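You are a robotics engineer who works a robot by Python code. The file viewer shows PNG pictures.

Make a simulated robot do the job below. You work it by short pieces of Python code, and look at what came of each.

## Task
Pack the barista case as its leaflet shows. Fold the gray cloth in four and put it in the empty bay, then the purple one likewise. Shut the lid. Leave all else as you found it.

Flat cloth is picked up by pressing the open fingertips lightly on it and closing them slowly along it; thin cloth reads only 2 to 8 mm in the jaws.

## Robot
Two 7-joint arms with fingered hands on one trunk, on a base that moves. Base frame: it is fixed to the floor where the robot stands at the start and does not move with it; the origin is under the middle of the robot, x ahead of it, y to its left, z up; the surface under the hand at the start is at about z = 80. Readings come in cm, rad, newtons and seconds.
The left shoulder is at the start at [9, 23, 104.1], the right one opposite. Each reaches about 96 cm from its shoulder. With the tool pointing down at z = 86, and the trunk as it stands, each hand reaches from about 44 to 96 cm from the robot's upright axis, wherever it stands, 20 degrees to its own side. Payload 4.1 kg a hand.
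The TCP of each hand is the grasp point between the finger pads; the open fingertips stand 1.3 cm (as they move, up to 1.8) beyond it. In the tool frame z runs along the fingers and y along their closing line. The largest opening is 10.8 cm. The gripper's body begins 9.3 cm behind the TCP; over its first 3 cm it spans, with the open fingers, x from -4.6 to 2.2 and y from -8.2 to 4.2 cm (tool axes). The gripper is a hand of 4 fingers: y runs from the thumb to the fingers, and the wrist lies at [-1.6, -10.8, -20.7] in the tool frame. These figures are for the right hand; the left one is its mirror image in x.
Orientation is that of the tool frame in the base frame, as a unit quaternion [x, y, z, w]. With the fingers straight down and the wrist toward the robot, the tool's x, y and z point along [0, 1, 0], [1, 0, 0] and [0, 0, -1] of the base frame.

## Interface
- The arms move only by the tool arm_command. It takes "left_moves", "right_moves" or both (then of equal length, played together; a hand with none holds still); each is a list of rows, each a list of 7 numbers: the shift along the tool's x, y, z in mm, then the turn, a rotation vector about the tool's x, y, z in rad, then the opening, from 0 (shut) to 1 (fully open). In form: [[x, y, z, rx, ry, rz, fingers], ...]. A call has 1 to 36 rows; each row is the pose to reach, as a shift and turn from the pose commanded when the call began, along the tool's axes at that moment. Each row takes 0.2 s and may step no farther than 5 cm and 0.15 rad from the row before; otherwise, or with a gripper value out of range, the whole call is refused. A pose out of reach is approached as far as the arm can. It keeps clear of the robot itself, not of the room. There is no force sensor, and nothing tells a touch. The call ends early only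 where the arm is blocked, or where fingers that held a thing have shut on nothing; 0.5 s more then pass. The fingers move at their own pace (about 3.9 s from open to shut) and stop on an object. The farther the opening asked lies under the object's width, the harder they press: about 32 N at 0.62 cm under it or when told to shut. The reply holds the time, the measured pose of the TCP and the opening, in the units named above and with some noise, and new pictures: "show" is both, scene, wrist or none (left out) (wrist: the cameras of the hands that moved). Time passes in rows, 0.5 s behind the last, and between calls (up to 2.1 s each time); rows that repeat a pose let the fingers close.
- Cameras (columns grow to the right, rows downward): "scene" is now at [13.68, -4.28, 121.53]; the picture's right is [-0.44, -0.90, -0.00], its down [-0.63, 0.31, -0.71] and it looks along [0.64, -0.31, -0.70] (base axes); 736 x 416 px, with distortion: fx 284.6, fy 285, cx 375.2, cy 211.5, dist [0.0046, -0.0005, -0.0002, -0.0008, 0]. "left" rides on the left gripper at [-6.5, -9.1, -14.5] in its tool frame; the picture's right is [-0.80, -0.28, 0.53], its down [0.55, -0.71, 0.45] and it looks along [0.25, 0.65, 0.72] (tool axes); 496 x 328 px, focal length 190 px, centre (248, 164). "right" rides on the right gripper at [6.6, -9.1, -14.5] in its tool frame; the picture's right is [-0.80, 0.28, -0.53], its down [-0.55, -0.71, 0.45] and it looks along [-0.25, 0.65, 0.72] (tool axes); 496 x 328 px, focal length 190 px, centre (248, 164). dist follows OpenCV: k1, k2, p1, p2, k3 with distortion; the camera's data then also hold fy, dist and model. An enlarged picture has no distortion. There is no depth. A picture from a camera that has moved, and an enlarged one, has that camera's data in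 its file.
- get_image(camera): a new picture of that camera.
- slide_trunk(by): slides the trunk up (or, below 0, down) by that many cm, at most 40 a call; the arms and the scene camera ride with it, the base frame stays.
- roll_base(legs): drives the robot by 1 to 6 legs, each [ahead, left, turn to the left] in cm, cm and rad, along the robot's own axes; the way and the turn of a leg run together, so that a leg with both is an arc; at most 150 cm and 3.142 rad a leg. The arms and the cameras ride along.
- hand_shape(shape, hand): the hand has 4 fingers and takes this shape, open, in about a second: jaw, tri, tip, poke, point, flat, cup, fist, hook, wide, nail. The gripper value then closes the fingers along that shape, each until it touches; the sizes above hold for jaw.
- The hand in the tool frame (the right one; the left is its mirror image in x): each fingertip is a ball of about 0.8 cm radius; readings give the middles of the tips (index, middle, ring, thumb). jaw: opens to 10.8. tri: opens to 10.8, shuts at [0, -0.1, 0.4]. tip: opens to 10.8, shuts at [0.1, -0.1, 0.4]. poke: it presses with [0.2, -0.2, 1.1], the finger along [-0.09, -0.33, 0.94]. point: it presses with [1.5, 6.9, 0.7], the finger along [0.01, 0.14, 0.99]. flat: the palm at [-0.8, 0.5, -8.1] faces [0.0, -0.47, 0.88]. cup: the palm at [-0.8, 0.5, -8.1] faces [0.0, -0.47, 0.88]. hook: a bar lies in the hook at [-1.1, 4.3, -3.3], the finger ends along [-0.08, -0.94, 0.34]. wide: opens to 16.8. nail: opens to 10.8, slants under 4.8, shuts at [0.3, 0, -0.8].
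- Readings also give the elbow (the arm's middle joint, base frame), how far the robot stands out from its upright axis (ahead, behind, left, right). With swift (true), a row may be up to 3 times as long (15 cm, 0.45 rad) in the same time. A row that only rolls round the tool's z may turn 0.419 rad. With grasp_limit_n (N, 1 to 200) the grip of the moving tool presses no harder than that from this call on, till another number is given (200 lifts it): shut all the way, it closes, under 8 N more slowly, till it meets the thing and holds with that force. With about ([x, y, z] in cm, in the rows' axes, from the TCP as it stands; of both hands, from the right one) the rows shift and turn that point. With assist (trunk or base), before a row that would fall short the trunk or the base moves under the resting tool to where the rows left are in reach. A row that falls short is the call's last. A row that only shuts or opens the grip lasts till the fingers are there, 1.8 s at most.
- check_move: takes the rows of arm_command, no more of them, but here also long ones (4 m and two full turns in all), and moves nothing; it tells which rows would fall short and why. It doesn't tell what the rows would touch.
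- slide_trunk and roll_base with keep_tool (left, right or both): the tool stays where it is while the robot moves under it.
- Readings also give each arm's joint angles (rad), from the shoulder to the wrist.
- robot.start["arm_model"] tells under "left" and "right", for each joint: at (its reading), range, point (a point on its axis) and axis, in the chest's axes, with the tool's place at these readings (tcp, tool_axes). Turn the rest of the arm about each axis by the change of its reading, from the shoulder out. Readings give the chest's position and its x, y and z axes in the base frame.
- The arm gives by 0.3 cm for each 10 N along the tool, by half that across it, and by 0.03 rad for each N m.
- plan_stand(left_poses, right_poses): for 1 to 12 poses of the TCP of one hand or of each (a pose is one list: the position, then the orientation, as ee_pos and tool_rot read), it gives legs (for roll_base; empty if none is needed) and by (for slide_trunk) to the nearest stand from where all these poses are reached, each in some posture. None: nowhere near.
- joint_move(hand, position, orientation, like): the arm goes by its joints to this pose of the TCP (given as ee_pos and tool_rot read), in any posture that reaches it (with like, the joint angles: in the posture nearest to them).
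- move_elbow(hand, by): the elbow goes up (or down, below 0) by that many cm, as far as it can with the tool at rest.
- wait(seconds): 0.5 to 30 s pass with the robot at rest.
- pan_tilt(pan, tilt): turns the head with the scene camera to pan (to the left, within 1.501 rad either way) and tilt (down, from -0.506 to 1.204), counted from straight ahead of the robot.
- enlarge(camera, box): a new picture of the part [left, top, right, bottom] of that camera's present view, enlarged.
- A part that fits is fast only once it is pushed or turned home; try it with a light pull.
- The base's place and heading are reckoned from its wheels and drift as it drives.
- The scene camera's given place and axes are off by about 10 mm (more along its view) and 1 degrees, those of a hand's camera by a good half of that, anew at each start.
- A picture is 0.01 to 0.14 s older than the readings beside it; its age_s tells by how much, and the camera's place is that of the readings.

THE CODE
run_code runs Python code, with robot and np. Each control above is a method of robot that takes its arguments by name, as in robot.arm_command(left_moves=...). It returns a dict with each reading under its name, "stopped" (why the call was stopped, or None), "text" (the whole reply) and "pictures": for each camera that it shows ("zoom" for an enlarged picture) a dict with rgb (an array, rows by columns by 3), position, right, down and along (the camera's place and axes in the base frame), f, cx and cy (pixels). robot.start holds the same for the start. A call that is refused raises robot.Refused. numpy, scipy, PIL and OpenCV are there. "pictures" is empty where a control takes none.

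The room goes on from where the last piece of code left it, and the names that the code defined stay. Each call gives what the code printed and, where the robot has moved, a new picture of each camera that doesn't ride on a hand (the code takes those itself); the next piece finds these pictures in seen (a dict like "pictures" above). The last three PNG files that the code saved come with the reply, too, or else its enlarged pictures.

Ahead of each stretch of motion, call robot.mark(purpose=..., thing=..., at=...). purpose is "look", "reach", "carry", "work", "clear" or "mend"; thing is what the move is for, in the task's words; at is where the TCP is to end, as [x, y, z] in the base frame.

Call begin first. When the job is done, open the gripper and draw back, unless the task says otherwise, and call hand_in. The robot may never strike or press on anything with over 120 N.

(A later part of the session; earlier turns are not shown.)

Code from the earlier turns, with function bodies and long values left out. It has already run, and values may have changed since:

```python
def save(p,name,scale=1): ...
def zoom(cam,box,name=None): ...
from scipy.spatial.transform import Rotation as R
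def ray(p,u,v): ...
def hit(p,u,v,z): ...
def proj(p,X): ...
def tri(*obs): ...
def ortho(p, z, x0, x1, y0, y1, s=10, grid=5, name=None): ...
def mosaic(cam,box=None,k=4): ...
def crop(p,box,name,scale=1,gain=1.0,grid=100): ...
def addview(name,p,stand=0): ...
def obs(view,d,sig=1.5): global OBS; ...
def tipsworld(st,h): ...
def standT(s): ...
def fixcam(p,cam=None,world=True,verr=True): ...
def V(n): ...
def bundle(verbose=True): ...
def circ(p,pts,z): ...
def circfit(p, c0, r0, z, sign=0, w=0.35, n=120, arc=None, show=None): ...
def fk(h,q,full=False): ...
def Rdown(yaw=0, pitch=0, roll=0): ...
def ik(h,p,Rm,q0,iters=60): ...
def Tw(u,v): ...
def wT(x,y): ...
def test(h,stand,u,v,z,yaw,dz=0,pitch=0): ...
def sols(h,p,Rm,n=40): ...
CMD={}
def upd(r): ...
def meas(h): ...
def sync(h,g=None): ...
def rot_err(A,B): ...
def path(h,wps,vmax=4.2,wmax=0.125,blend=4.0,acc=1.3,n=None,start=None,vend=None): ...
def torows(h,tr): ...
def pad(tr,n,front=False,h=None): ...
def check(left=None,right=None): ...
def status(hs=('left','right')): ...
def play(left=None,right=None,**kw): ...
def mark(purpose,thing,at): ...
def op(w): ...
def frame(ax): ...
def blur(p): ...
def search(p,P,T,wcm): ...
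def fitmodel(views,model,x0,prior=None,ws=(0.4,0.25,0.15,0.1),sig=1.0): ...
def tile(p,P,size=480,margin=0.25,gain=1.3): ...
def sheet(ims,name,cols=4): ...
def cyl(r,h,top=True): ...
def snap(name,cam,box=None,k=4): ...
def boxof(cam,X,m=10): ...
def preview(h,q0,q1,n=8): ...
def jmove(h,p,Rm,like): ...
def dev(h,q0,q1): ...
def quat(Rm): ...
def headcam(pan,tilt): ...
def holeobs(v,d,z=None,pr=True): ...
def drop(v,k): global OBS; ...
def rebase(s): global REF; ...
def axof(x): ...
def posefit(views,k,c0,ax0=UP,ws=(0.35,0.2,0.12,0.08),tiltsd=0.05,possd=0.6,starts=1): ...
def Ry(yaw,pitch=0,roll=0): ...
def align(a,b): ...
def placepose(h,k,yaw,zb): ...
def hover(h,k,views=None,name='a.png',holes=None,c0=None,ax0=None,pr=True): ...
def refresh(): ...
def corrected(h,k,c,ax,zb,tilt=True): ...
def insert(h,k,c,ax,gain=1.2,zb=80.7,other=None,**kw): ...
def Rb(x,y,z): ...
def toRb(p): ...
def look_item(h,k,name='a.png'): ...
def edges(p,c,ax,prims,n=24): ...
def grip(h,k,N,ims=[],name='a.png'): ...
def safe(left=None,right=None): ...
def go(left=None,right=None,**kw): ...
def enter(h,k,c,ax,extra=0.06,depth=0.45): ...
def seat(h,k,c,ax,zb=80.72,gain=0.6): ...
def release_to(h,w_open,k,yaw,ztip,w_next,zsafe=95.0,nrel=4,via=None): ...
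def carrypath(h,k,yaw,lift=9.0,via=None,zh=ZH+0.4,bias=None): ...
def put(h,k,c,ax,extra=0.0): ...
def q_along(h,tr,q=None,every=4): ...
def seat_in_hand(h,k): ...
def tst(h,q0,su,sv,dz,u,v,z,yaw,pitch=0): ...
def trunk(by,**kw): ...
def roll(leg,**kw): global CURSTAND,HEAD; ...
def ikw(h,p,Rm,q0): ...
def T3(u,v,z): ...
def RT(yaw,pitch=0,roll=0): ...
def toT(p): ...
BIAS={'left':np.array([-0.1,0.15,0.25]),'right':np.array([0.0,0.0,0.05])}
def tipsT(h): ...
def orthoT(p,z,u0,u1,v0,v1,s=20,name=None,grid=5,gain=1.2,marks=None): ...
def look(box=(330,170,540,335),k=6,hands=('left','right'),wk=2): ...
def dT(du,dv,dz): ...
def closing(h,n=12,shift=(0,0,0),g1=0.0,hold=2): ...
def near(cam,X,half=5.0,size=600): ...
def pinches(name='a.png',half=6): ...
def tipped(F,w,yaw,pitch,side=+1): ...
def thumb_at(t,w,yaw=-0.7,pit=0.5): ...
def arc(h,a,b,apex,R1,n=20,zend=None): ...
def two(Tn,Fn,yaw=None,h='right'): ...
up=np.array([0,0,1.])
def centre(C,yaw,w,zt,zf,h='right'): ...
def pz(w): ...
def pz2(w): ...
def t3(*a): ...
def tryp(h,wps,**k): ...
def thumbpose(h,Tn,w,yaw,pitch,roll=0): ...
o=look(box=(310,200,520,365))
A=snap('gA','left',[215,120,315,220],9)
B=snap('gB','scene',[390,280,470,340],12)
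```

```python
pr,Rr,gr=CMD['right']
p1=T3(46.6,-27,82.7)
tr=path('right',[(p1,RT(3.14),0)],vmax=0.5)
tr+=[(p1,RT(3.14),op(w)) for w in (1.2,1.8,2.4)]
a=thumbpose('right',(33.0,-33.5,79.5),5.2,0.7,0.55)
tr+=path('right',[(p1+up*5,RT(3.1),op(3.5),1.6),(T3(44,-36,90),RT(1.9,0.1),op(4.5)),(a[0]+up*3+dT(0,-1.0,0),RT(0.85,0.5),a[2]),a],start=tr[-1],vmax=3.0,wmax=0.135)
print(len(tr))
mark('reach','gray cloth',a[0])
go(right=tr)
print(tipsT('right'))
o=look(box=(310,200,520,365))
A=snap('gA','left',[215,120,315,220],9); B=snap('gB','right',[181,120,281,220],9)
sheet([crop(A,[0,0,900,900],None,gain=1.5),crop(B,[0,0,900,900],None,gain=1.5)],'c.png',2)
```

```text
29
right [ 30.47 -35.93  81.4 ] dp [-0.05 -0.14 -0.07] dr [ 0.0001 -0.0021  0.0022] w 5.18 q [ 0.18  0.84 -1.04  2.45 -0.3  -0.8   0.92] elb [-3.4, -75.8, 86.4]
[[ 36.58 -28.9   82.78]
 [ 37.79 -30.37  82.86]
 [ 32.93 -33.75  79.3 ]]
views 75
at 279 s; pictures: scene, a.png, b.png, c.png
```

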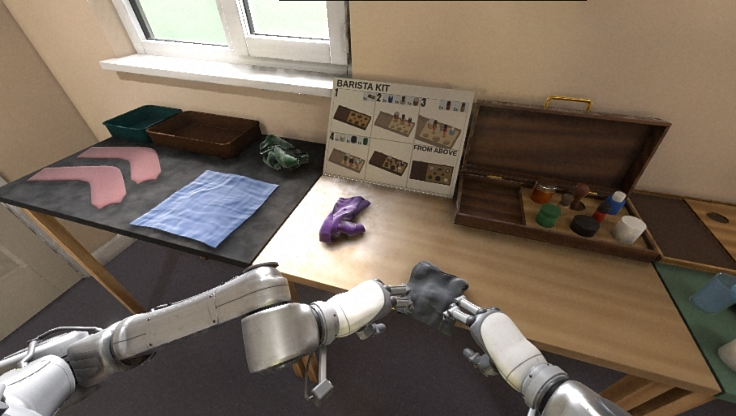

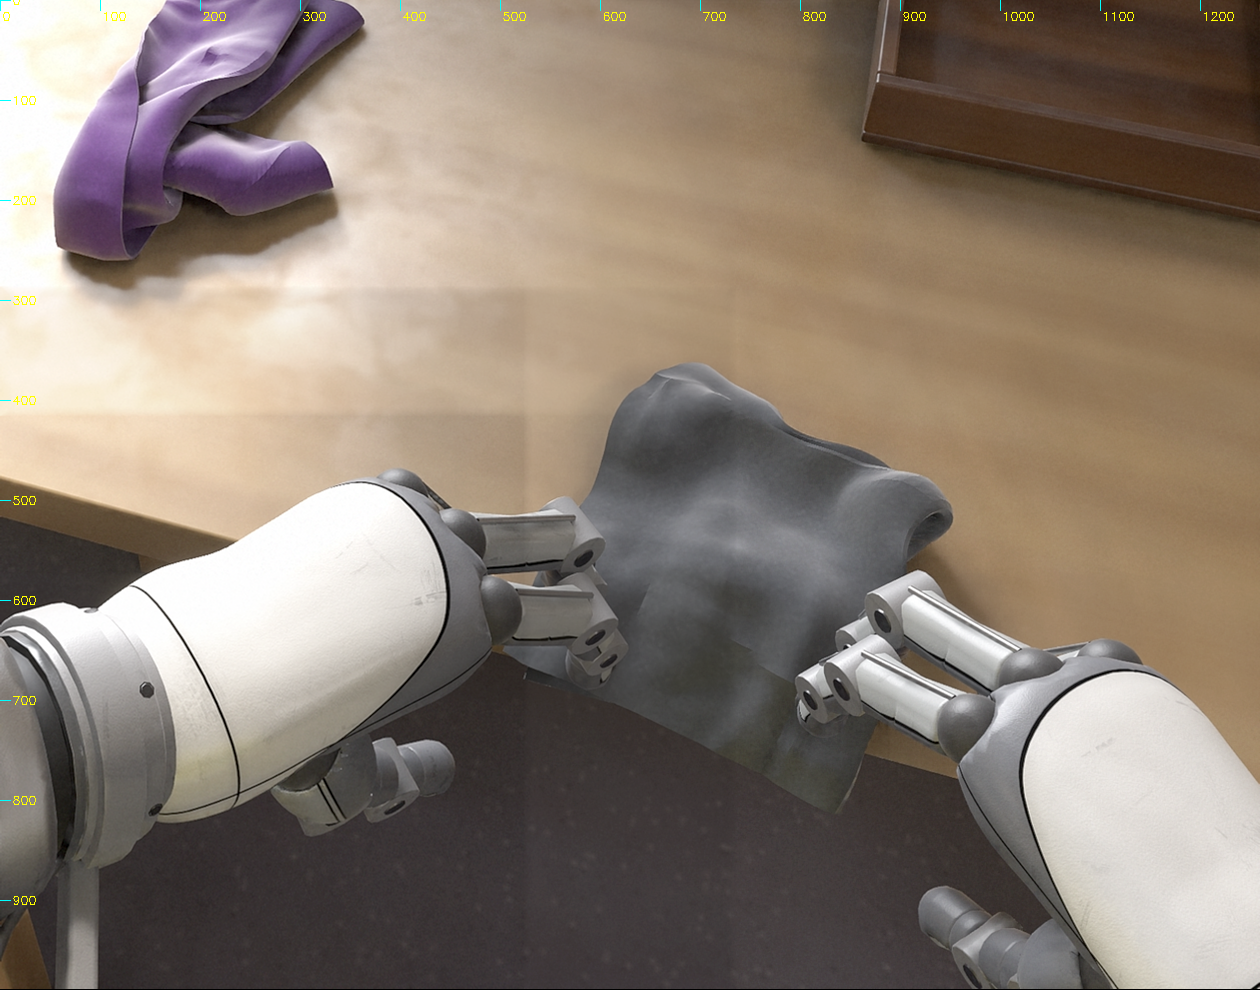

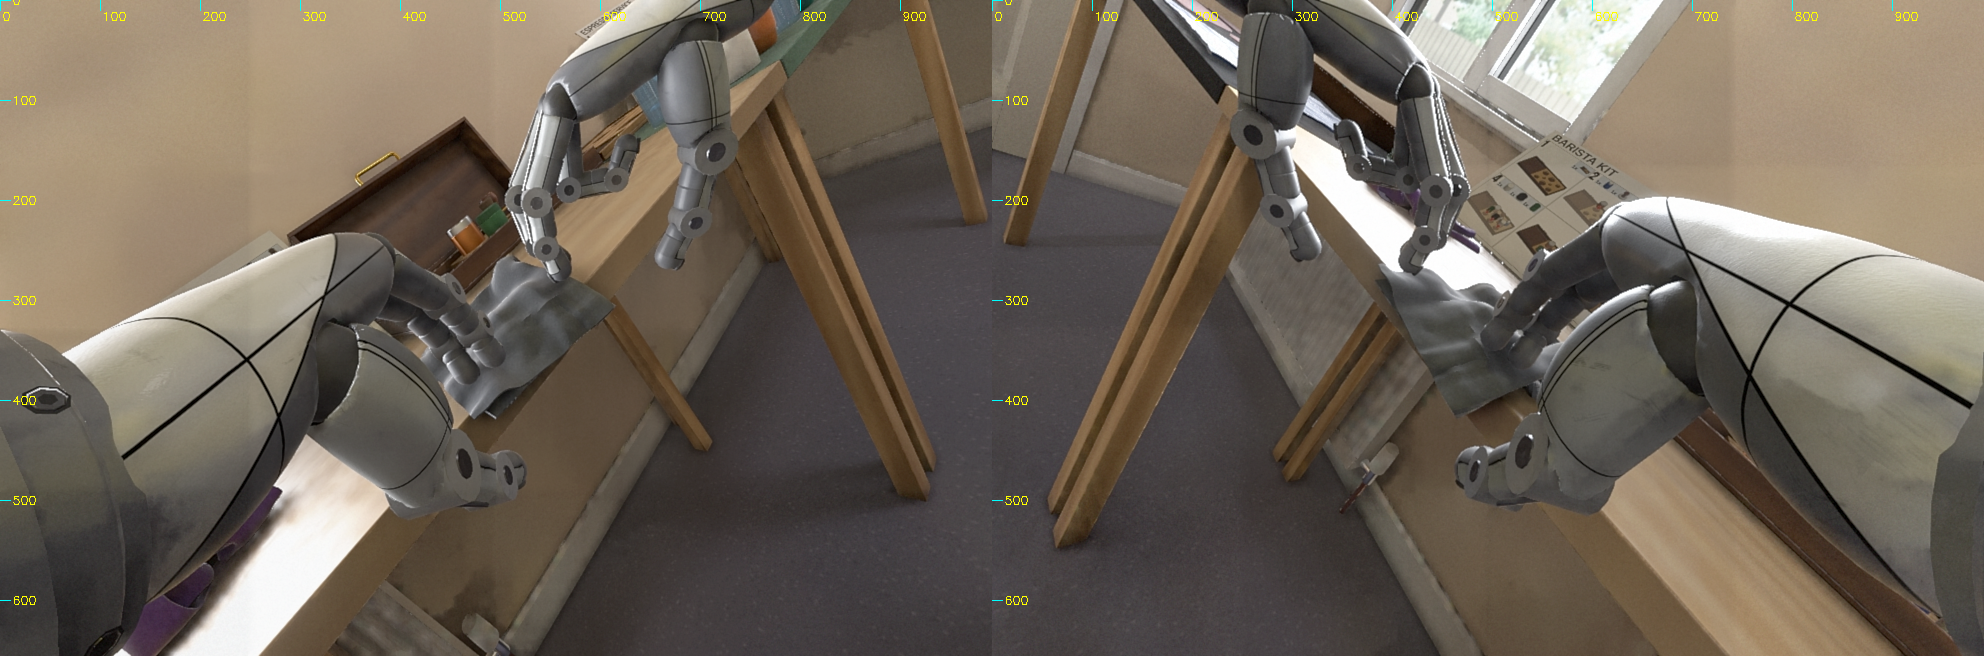

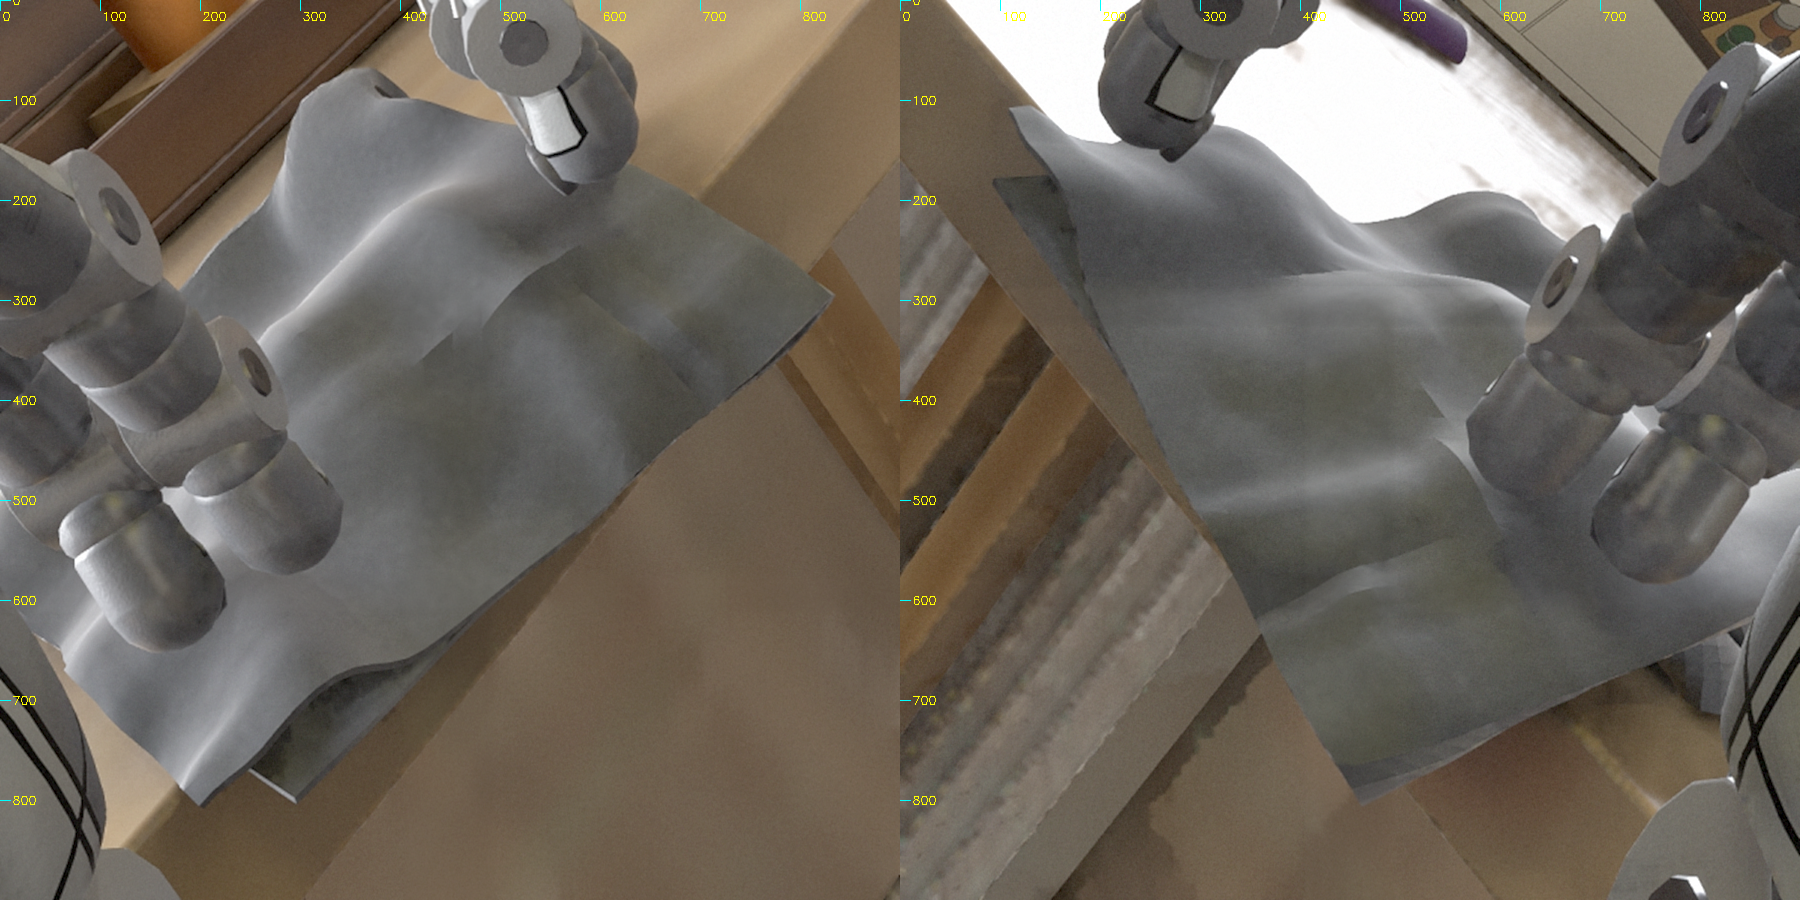

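```python
print('R',t3((A,833,294),(B,462,803)),'Llow',t3((A,297,803),(B,93,180)),'Ltop',t3((A,202,806),(B,110,108)))
def epi(A,uv,B,poly):
    best=None
    for i in range(len(poly)-1):
        for t in np.linspace(0,1,30):
            q=np.array(poly[i])*(1-t)+np.array(poly[i+1])*t; X,e=tri((A,*uv),(B,*q))
            if best is None or e[0]<best[0]: best=(e[0],toT(X).round(2))
    return best
polyB=[(93,180),(190,305),(240,405),(300,525),(360,630),(462,803)]
for uv in [(400,690),(480,605),(575,535),(700,420)]: print(uv,epi(A,uv,B,polyB))
```

```text
R (array([ 35.91, -30.45,  78.44]), [0.01, 0.01]) Llow (array([ 36.79, -19.47,  79.4 ]), [0.03, 0.03]) Ltop (array([ 37.12, -18.64,  80.2 ]), [0.03, 0.03])
(400, 690) (0.0, array([ 37.79, -21.89,  78.75]))
(480, 605) (0.0, array([ 36.77, -23.17,  79.18]))
(575, 535) (0.0, array([ 36.93, -25.07,  78.65]))
(700, 420) (0.0, array([ 36.38, -27.54,  78.57]))
at 279 s; pictures: none, as the robot has not moved
```

```python
def scoop(h,pts,w0,yaw,pitch,nclose=14):
    P=[thumbpose(h,p,w0,yaw,pitch) for p in pts[:3]]
    t=path(h,[P[0]+(1.5,),P[1]+(0.9,),P[2]+(0.7,)],blend=0.8)
    a,b=np.array(pts[2]),np.array(pts[3])
    for i,s in enumerate(np.linspace(0,1,nclose+1)[1:]):
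        t.append(thumbpose(h,a+(b-a)*min(1,s*1.8),w0*(1-s),yaw,pitch))
    return t+[t[-1]]*2
tl=scoop('left',[(35.0,-19.4,77.9),(37.3,-21.4,78.1),(37.7,-21.7,79.4),(37.95,-21.9,81.0)],6.6,-0.7,0.55)
mark('reach','gray cloth',tl[-1][0])
try: go(left=tl,grasp_limit_n=16)
except RuntimeError as ex: print(ex)
print(tipsT('left'))
o=look(box=(310,200,520,365))
A=snap('gA','left',[215,150,315,250],9); B=snap('gB','right',[181,120,281,220],9)
sheet([crop(A,[0,0,900,900],None,gain=1.5),crop(B,[0,0,900,900],None,gain=1.5)],'c.png',2)
```

```text
left [ 35.12 -26.91  81.48] dp [-0.19  0.22  0.07] dr [ 0.0014 -0.0017 -0.0021] w 0.56 q [ 0.32  0.75 -0.64  2.35 -2.79  0.85 -2.63] elb [15.3, 21.0, 86.3]
[[ 38.63 -23.52  81.69]
 [ 39.68 -21.79  81.63]
 [ 37.87 -21.99  80.98]]
views 76
at 285 s; pictures: scene, a.png, b.png, c.png
```

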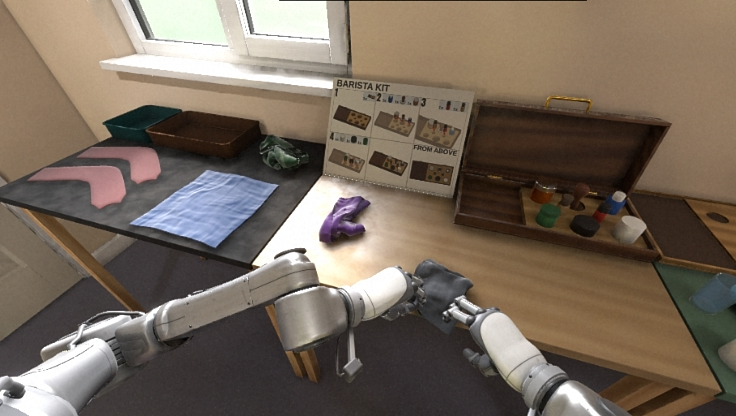

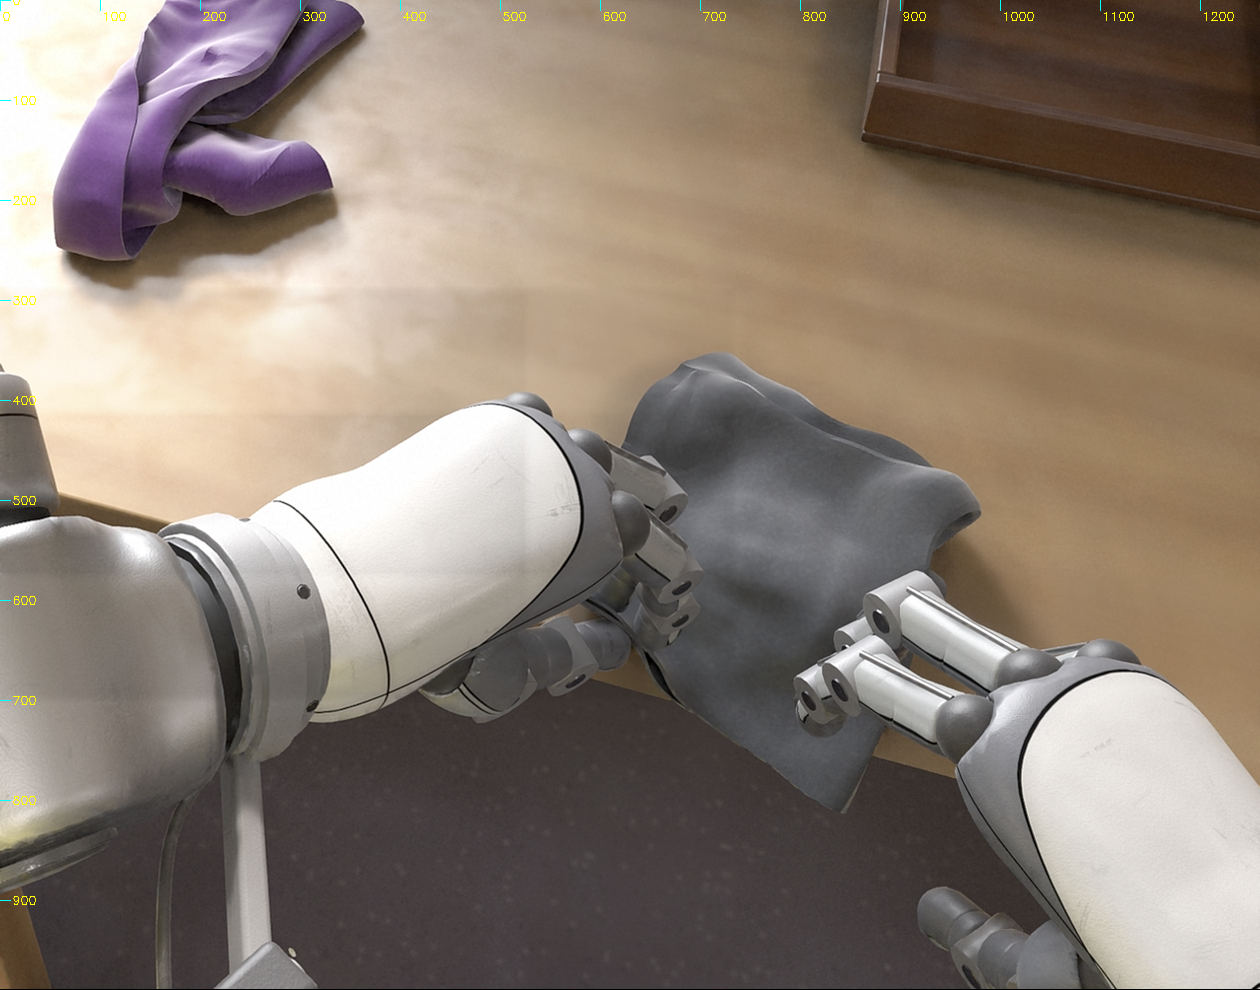

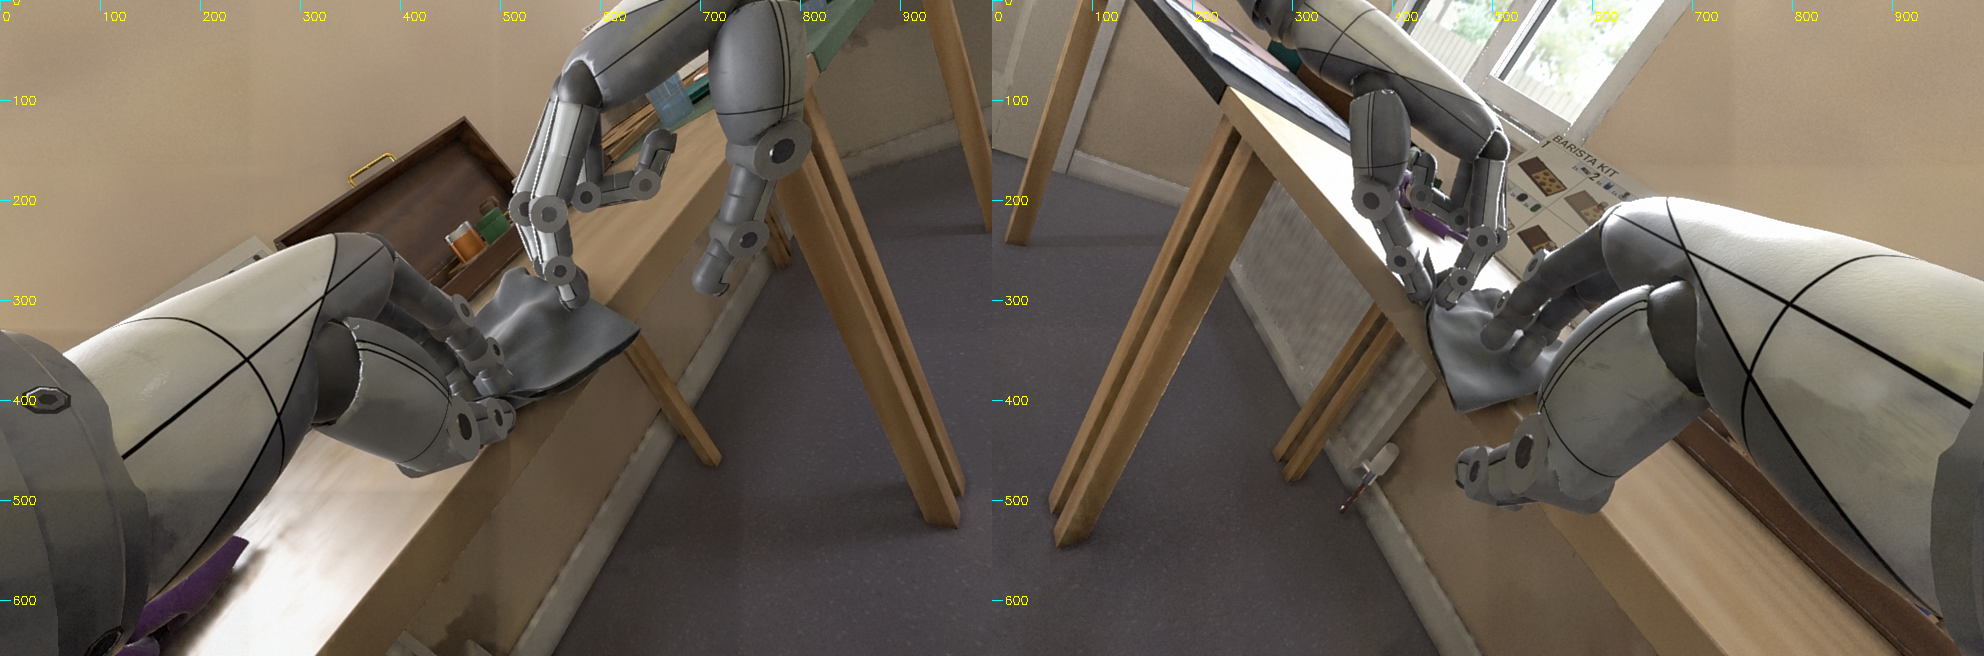

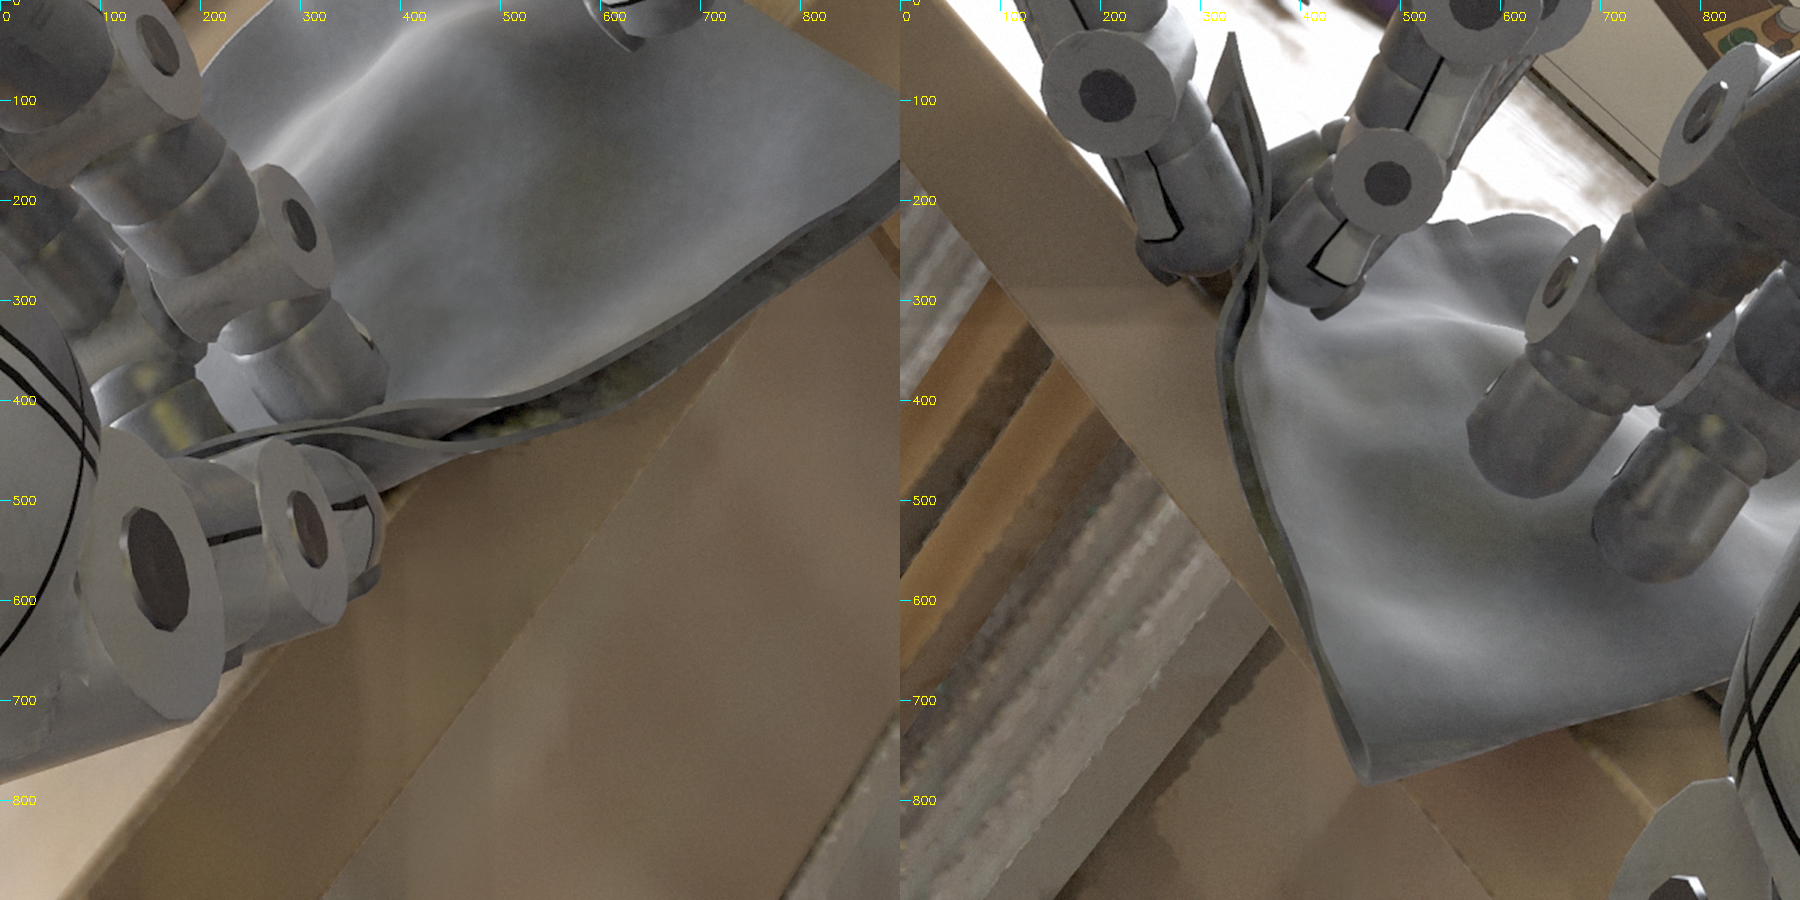

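```python
c,_=t3((o['l'],640,330),(B,468,780),(o['s'],845,812)); print(c,_)
vt=c[1]+1.7
tr=scoop('right',[(34.3,vt-2.2,c[2]-1.3),(37.2,vt-0.4,c[2]-1.0),(37.7,vt-0.1,79.3),(37.95,vt,80.9)],6.8,0.55,0.55)
mark('reach','gray cloth',tr[-1][0])
try: go(right=tr)
except RuntimeError as ex: print(ex)
print(tipsT('right'))
o=look(box=(310,200,520,365))
A=snap('gA','left',[215,130,315,230],9); B=snap('gB','right',[181,130,281,230],9)
sheet([crop(A,[0,0,900,900],None,gain=1.5),crop(B,[0,0,900,900],None,gain=1.5)],'c.png',2)
```

```text
[ 35.59 -30.39  78.93] [0.03, 0.03, 0.01]
right [ 34.32 -33.32  81.48] dp [-0.1  -0.06 -0.03] dr [ 0.0056 -0.004  -0.0005] w 0.0 q [ 0.23  0.64 -1.05  2.37 -0.36 -1.01  0.93] elb [-0.1, -69.9, 81.9]
[[ 38.26 -27.49  81.24]
 [ 39.34 -28.95  81.16]
 [ 37.75 -28.95  80.42]]
views 77
at 292 s; pictures: scene, a.png, b.png, c.png
```

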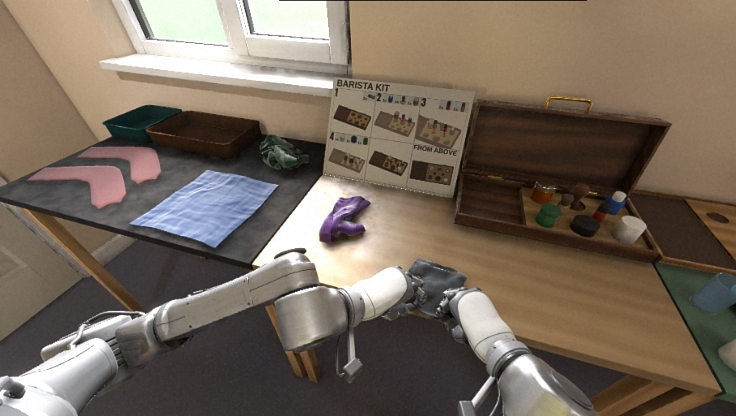

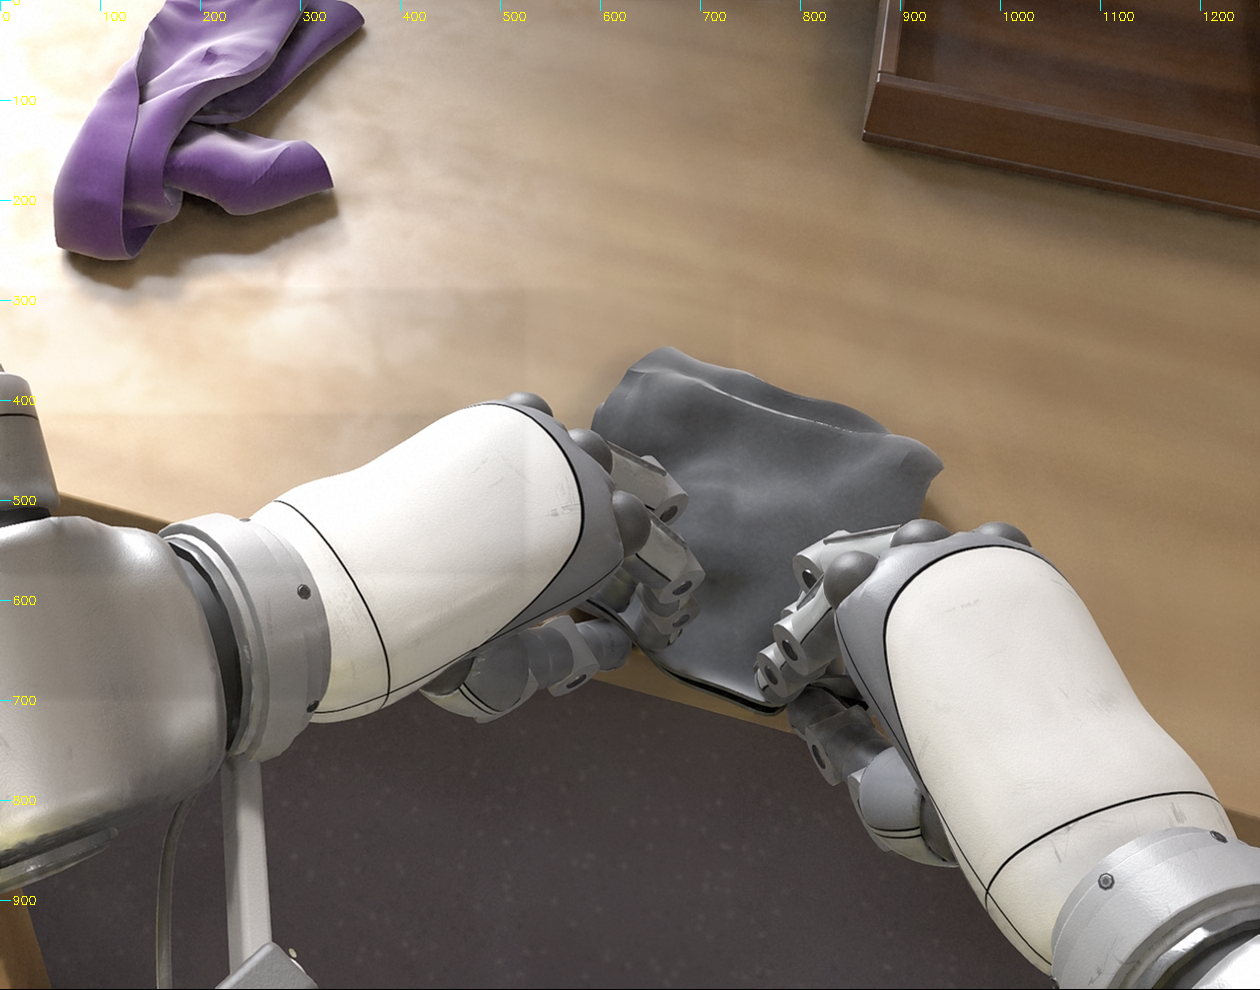

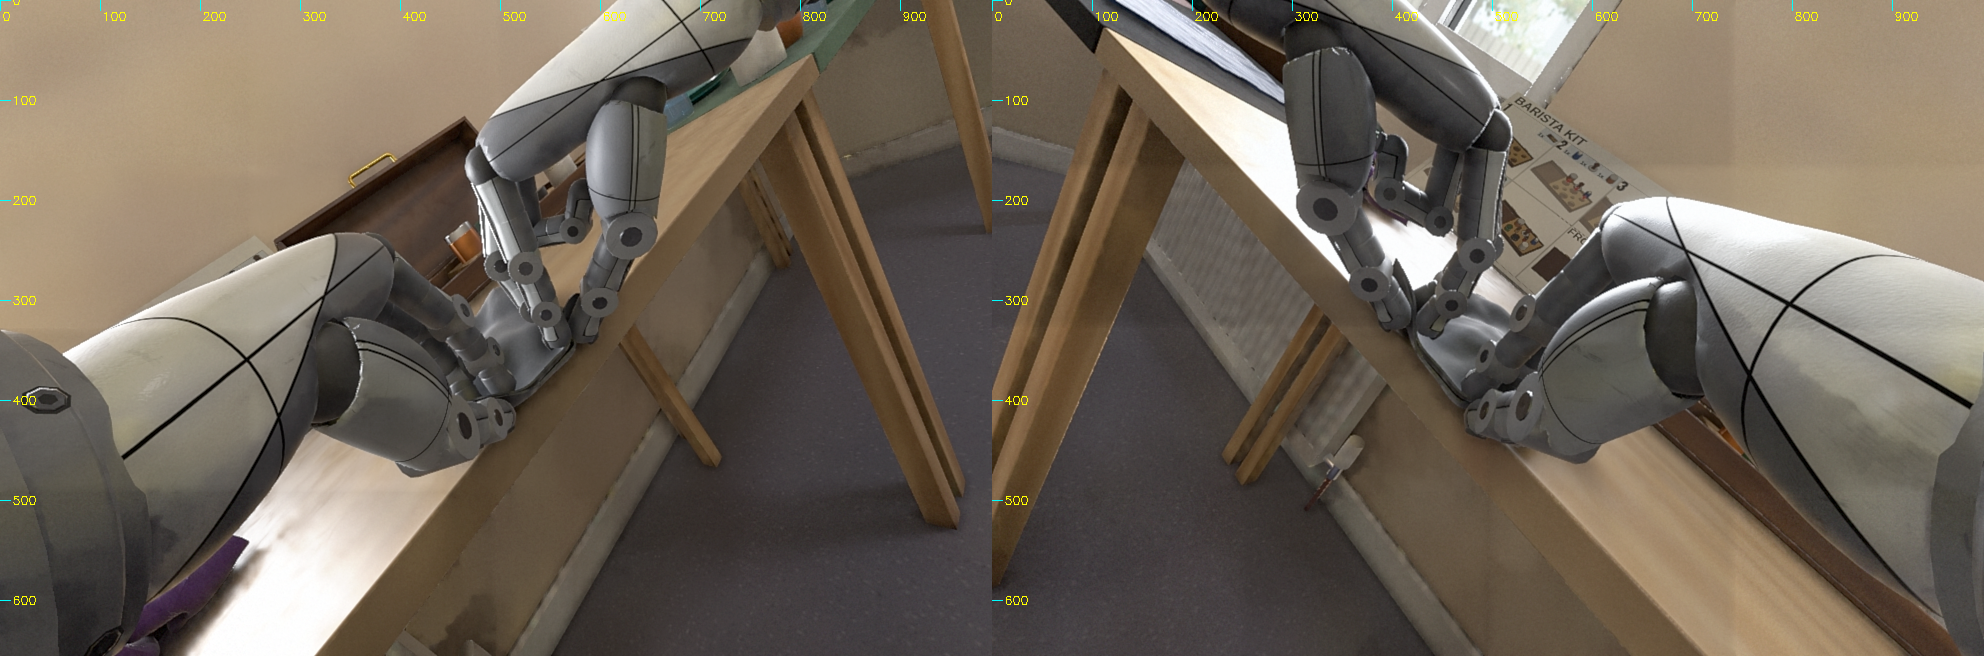

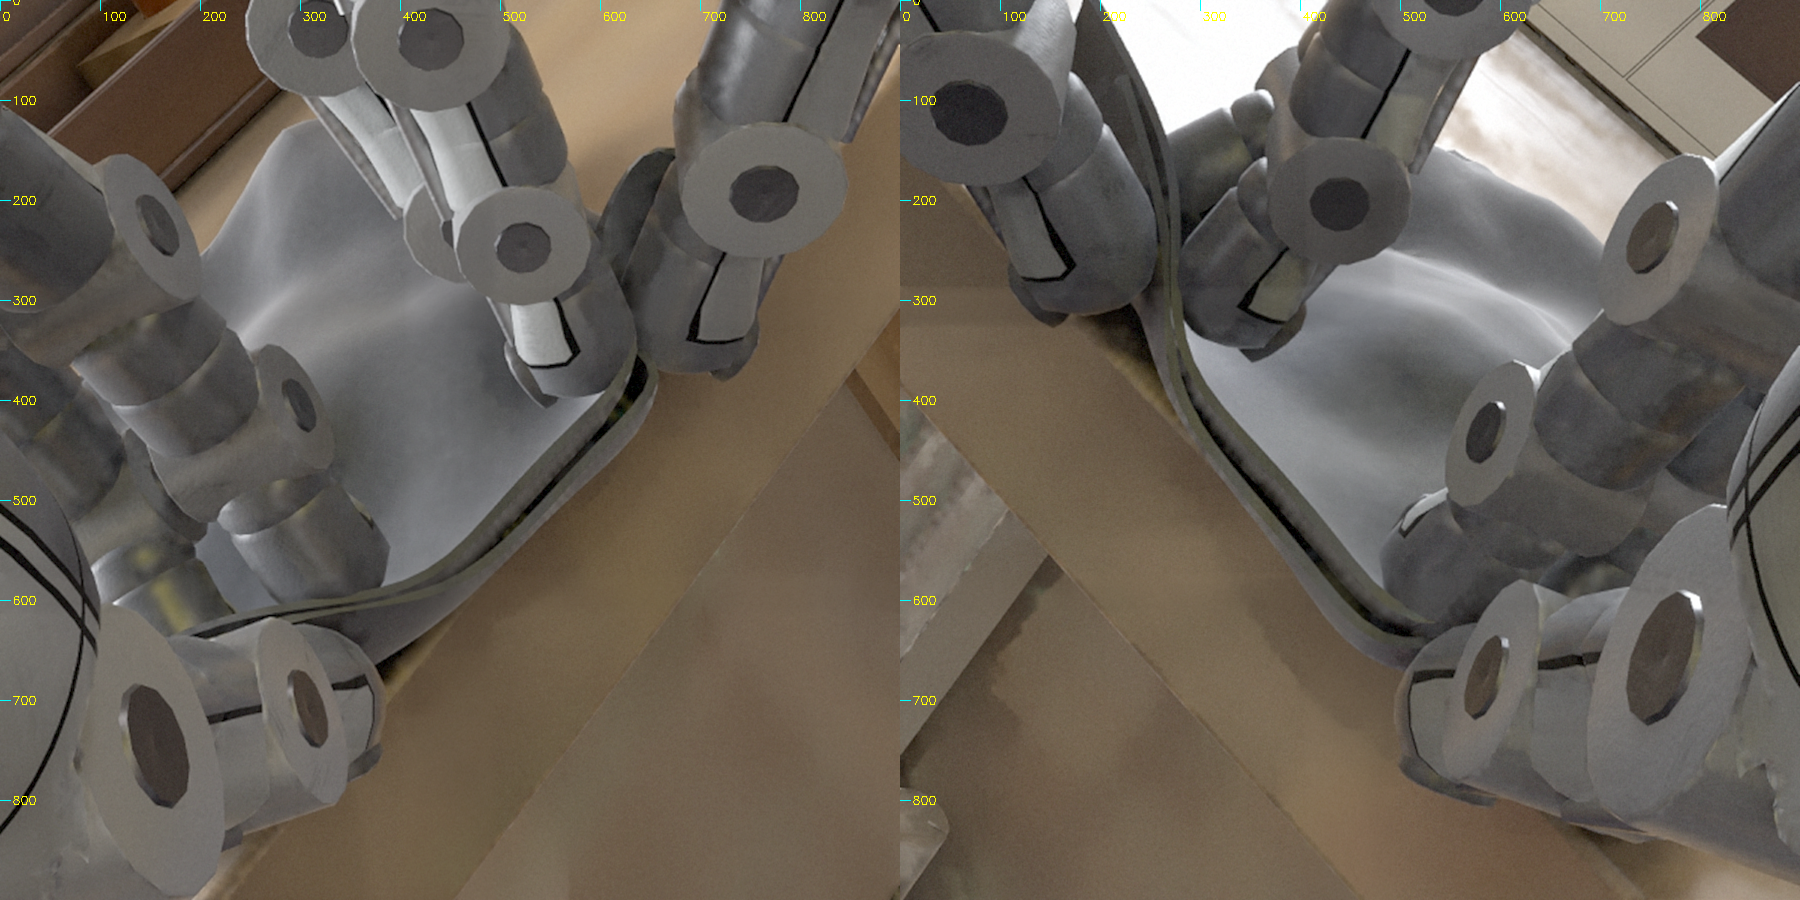

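```python
G0={h:tuple(CMD[h]) for h in CMD}
M0=(G0['left'][0]+BIAS['left']+G0['right'][0]+BIAS['right'])/2
print(toT(M0))
vax=dT(0,1,0)
def both(M,rot=0,yaw=0,G=None,Mr=None):
    G=G or G0; Mr=M0 if Mr is None else Mr
    Q=(R.from_rotvec([0,0,yaw])*R.from_rotvec(np.array(vax)*rot)).as_matrix()
    return {h:(T3(*M)+Q@(G[h][0]+BIAS[h]-Mr)-BIAS[h],Q@G[h][1],0.0) for h in G}
def bpath(wps,n=None,start=None,**k):
    B=[both(*w[0]) for w in wps]
    f=lambda h,n: path(h,[b[h]+tuple(w[1:]) for b,w in zip(B,wps)],n=n,start=start and start[h],**k)
    n=max(n or 0,len(f('left',None)),len(f('right',None)))
    return f('left',n),f('right',n)
tl,tr=bpath([(((41,-25.3,90),0.1),),(((47,-27,103),0.22),),(((56,-31,108.5),0.22),),(((69,-37,108),0.22),),(((81.3,-37,94.2),0.15),),(((71.2,-37,82.8),0.22),)],vmax=3)
try: safe(tl,tr); print('ok')
except Exception as ex: print(ex)
q_along('left',tl); print(); q_along('right',tr)
```

```text
[ 38.44153039 -25.33193406  81.60685665]
left hand would fall short: row 20, 21, 22, 23, 24, 25, 26, 27, 28, 29, 30 (row 20: joint 7 at its end (1 is at the shoulder); short by 2.9 cm and 0.017 rad; another posture of the arm reaches the last pose; with assist the robot looks for a place from which the rows are in reach)
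left fingertips at the last pose, as now bent (base frame): [[66.3, -44.2, 82.8], [67.4, -42.7, 82.5], [66.6, -38.2, 88.7], [65.5, -42.6, 82.3]]
right fingertips at the last pose, as now bent (base frame): [[65.2, -48.1, 82.5], [66.0, -49.5, 82.2], [63.9, -53.4, 88.1], [64.5, -49.3, 82.0]]
    [50.  3. 90.] [ 0.67  0.85 -0.68  2.34 -2.56  1.02 -2.41] 0.0 [ 31.  49. -18.]
    [ 55.   1. 100.] [ 0.97  0.85 -0.61  2.15 -2.2   1.13 -2.44] 0.0 [ 38.  46. -10.]
    [ 63.  -2. 107.] [ 1.18  0.73 -0.63  1.8  -2.06  1.13 -2.59] 0.0 [43. 41. -5.]
    [ 74.  -7. 108.] [ 1.31  0.55 -0.69  1.34 -2.01  1.   -2.84] 0.0 [46. 33. -3.]
    [ 83.  -9. 102.] [ 1.53  0.53 -1.27  0.95 -1.57  0.53 -2.96] 1.2 [47. 29.  3.]
    [89. -9. 93.] [ 1.48  0.39 -1.41  0.73 -1.57  0.31 -2.96] 7.2 [47. 25. -1.]
    [82. -9. 85.] [ 1.32  0.44 -1.34  0.88 -1.7   0.31 -2.96] 2.3 [46. 28. -6.]
    [80. -9. 83.] [ 1.35  0.44 -1.5   0.93 -1.57  0.23 -2.96] 0.8 [46. 28. -5.]

    [50. -4. 90.] [ 1.19  1.   -1.75  2.47 -0.22 -1.15  1.79] 0.0 [ 38. -48.  -4.]
    [ 54.  -5. 100.] [ 1.67  1.18 -1.84  2.45  0.21 -0.85  1.87] 0.0 [ 36. -49.  12.]
    [ 63.  -9. 107.] [ 1.81  1.25 -1.8   2.23  0.61 -0.57  1.58] 0.0 [ 33. -49.  16.]
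    [ 73. -13. 108.] [ 1.89  1.17 -1.95  1.89  0.88 -0.29  1.31] 0.0 [ 35. -47.  18.]
    [ 82. -15. 102.] [ 1.76  1.   -1.98  1.54  0.95 -0.1   1.19] 0.0 [ 40. -43.  14.]
    [ 88. -15.  94.] [ 1.56  0.81 -1.93  1.21  0.93  0.02  1.12] 0.0 [ 44. -39.   6.]
    [ 82. -15.  85.] [ 1.21  0.9  -1.54  1.43  0.62 -0.21  1.11] 0.0 [ 40. -45.  -4.]
    [ 80. -15.  83.] [ 1.15  0.9  -1.49  1.47  0.56 -0.24  1.13] 0.0 [ 39. -46.  -6.]
at 292 s; pictures: scene
```

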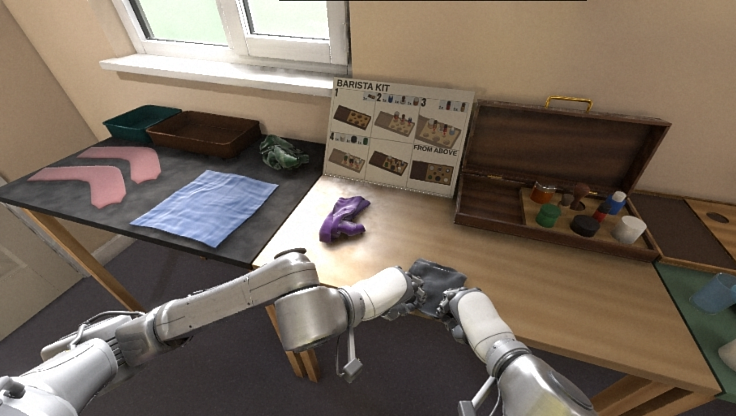

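```python
tl,tr=bpath([(((40.5,-25.3,87),0.05),1.6),(((45,-26,96),0.15),2.2),(((51,-26.5,104),0.22),),(((55.5,-27,108.8),0.22),)],vmax=2.4)
mark('carry','gray cloth',tr[-1][0])
go(left=tl,right=tr)
o=look(box=(340,110,550,275))
```

```text
left [ 51.83 -30.88 108.69] dp [-0.19  0.13  0.09] dr [ 0.0028 -0.0021 -0.0041] w 0.3 q [ 1.09  0.7  -0.43  1.79 -2.05  1.25 -2.74] elb [35.1, 11.1, 104.7]
right [ 51.04 -37.23 108.67] dp [-0.07 -0.1  -0.03] dr [ 0.0025 -0.0002 -0.0004] w 0.0 q [ 1.04  0.76 -0.61  2.2   0.82 -1.38  0.89] elb [22.9, -71.5, 103.69]
views 78
at 296 s; pictures: scene, a.png, b.png
```

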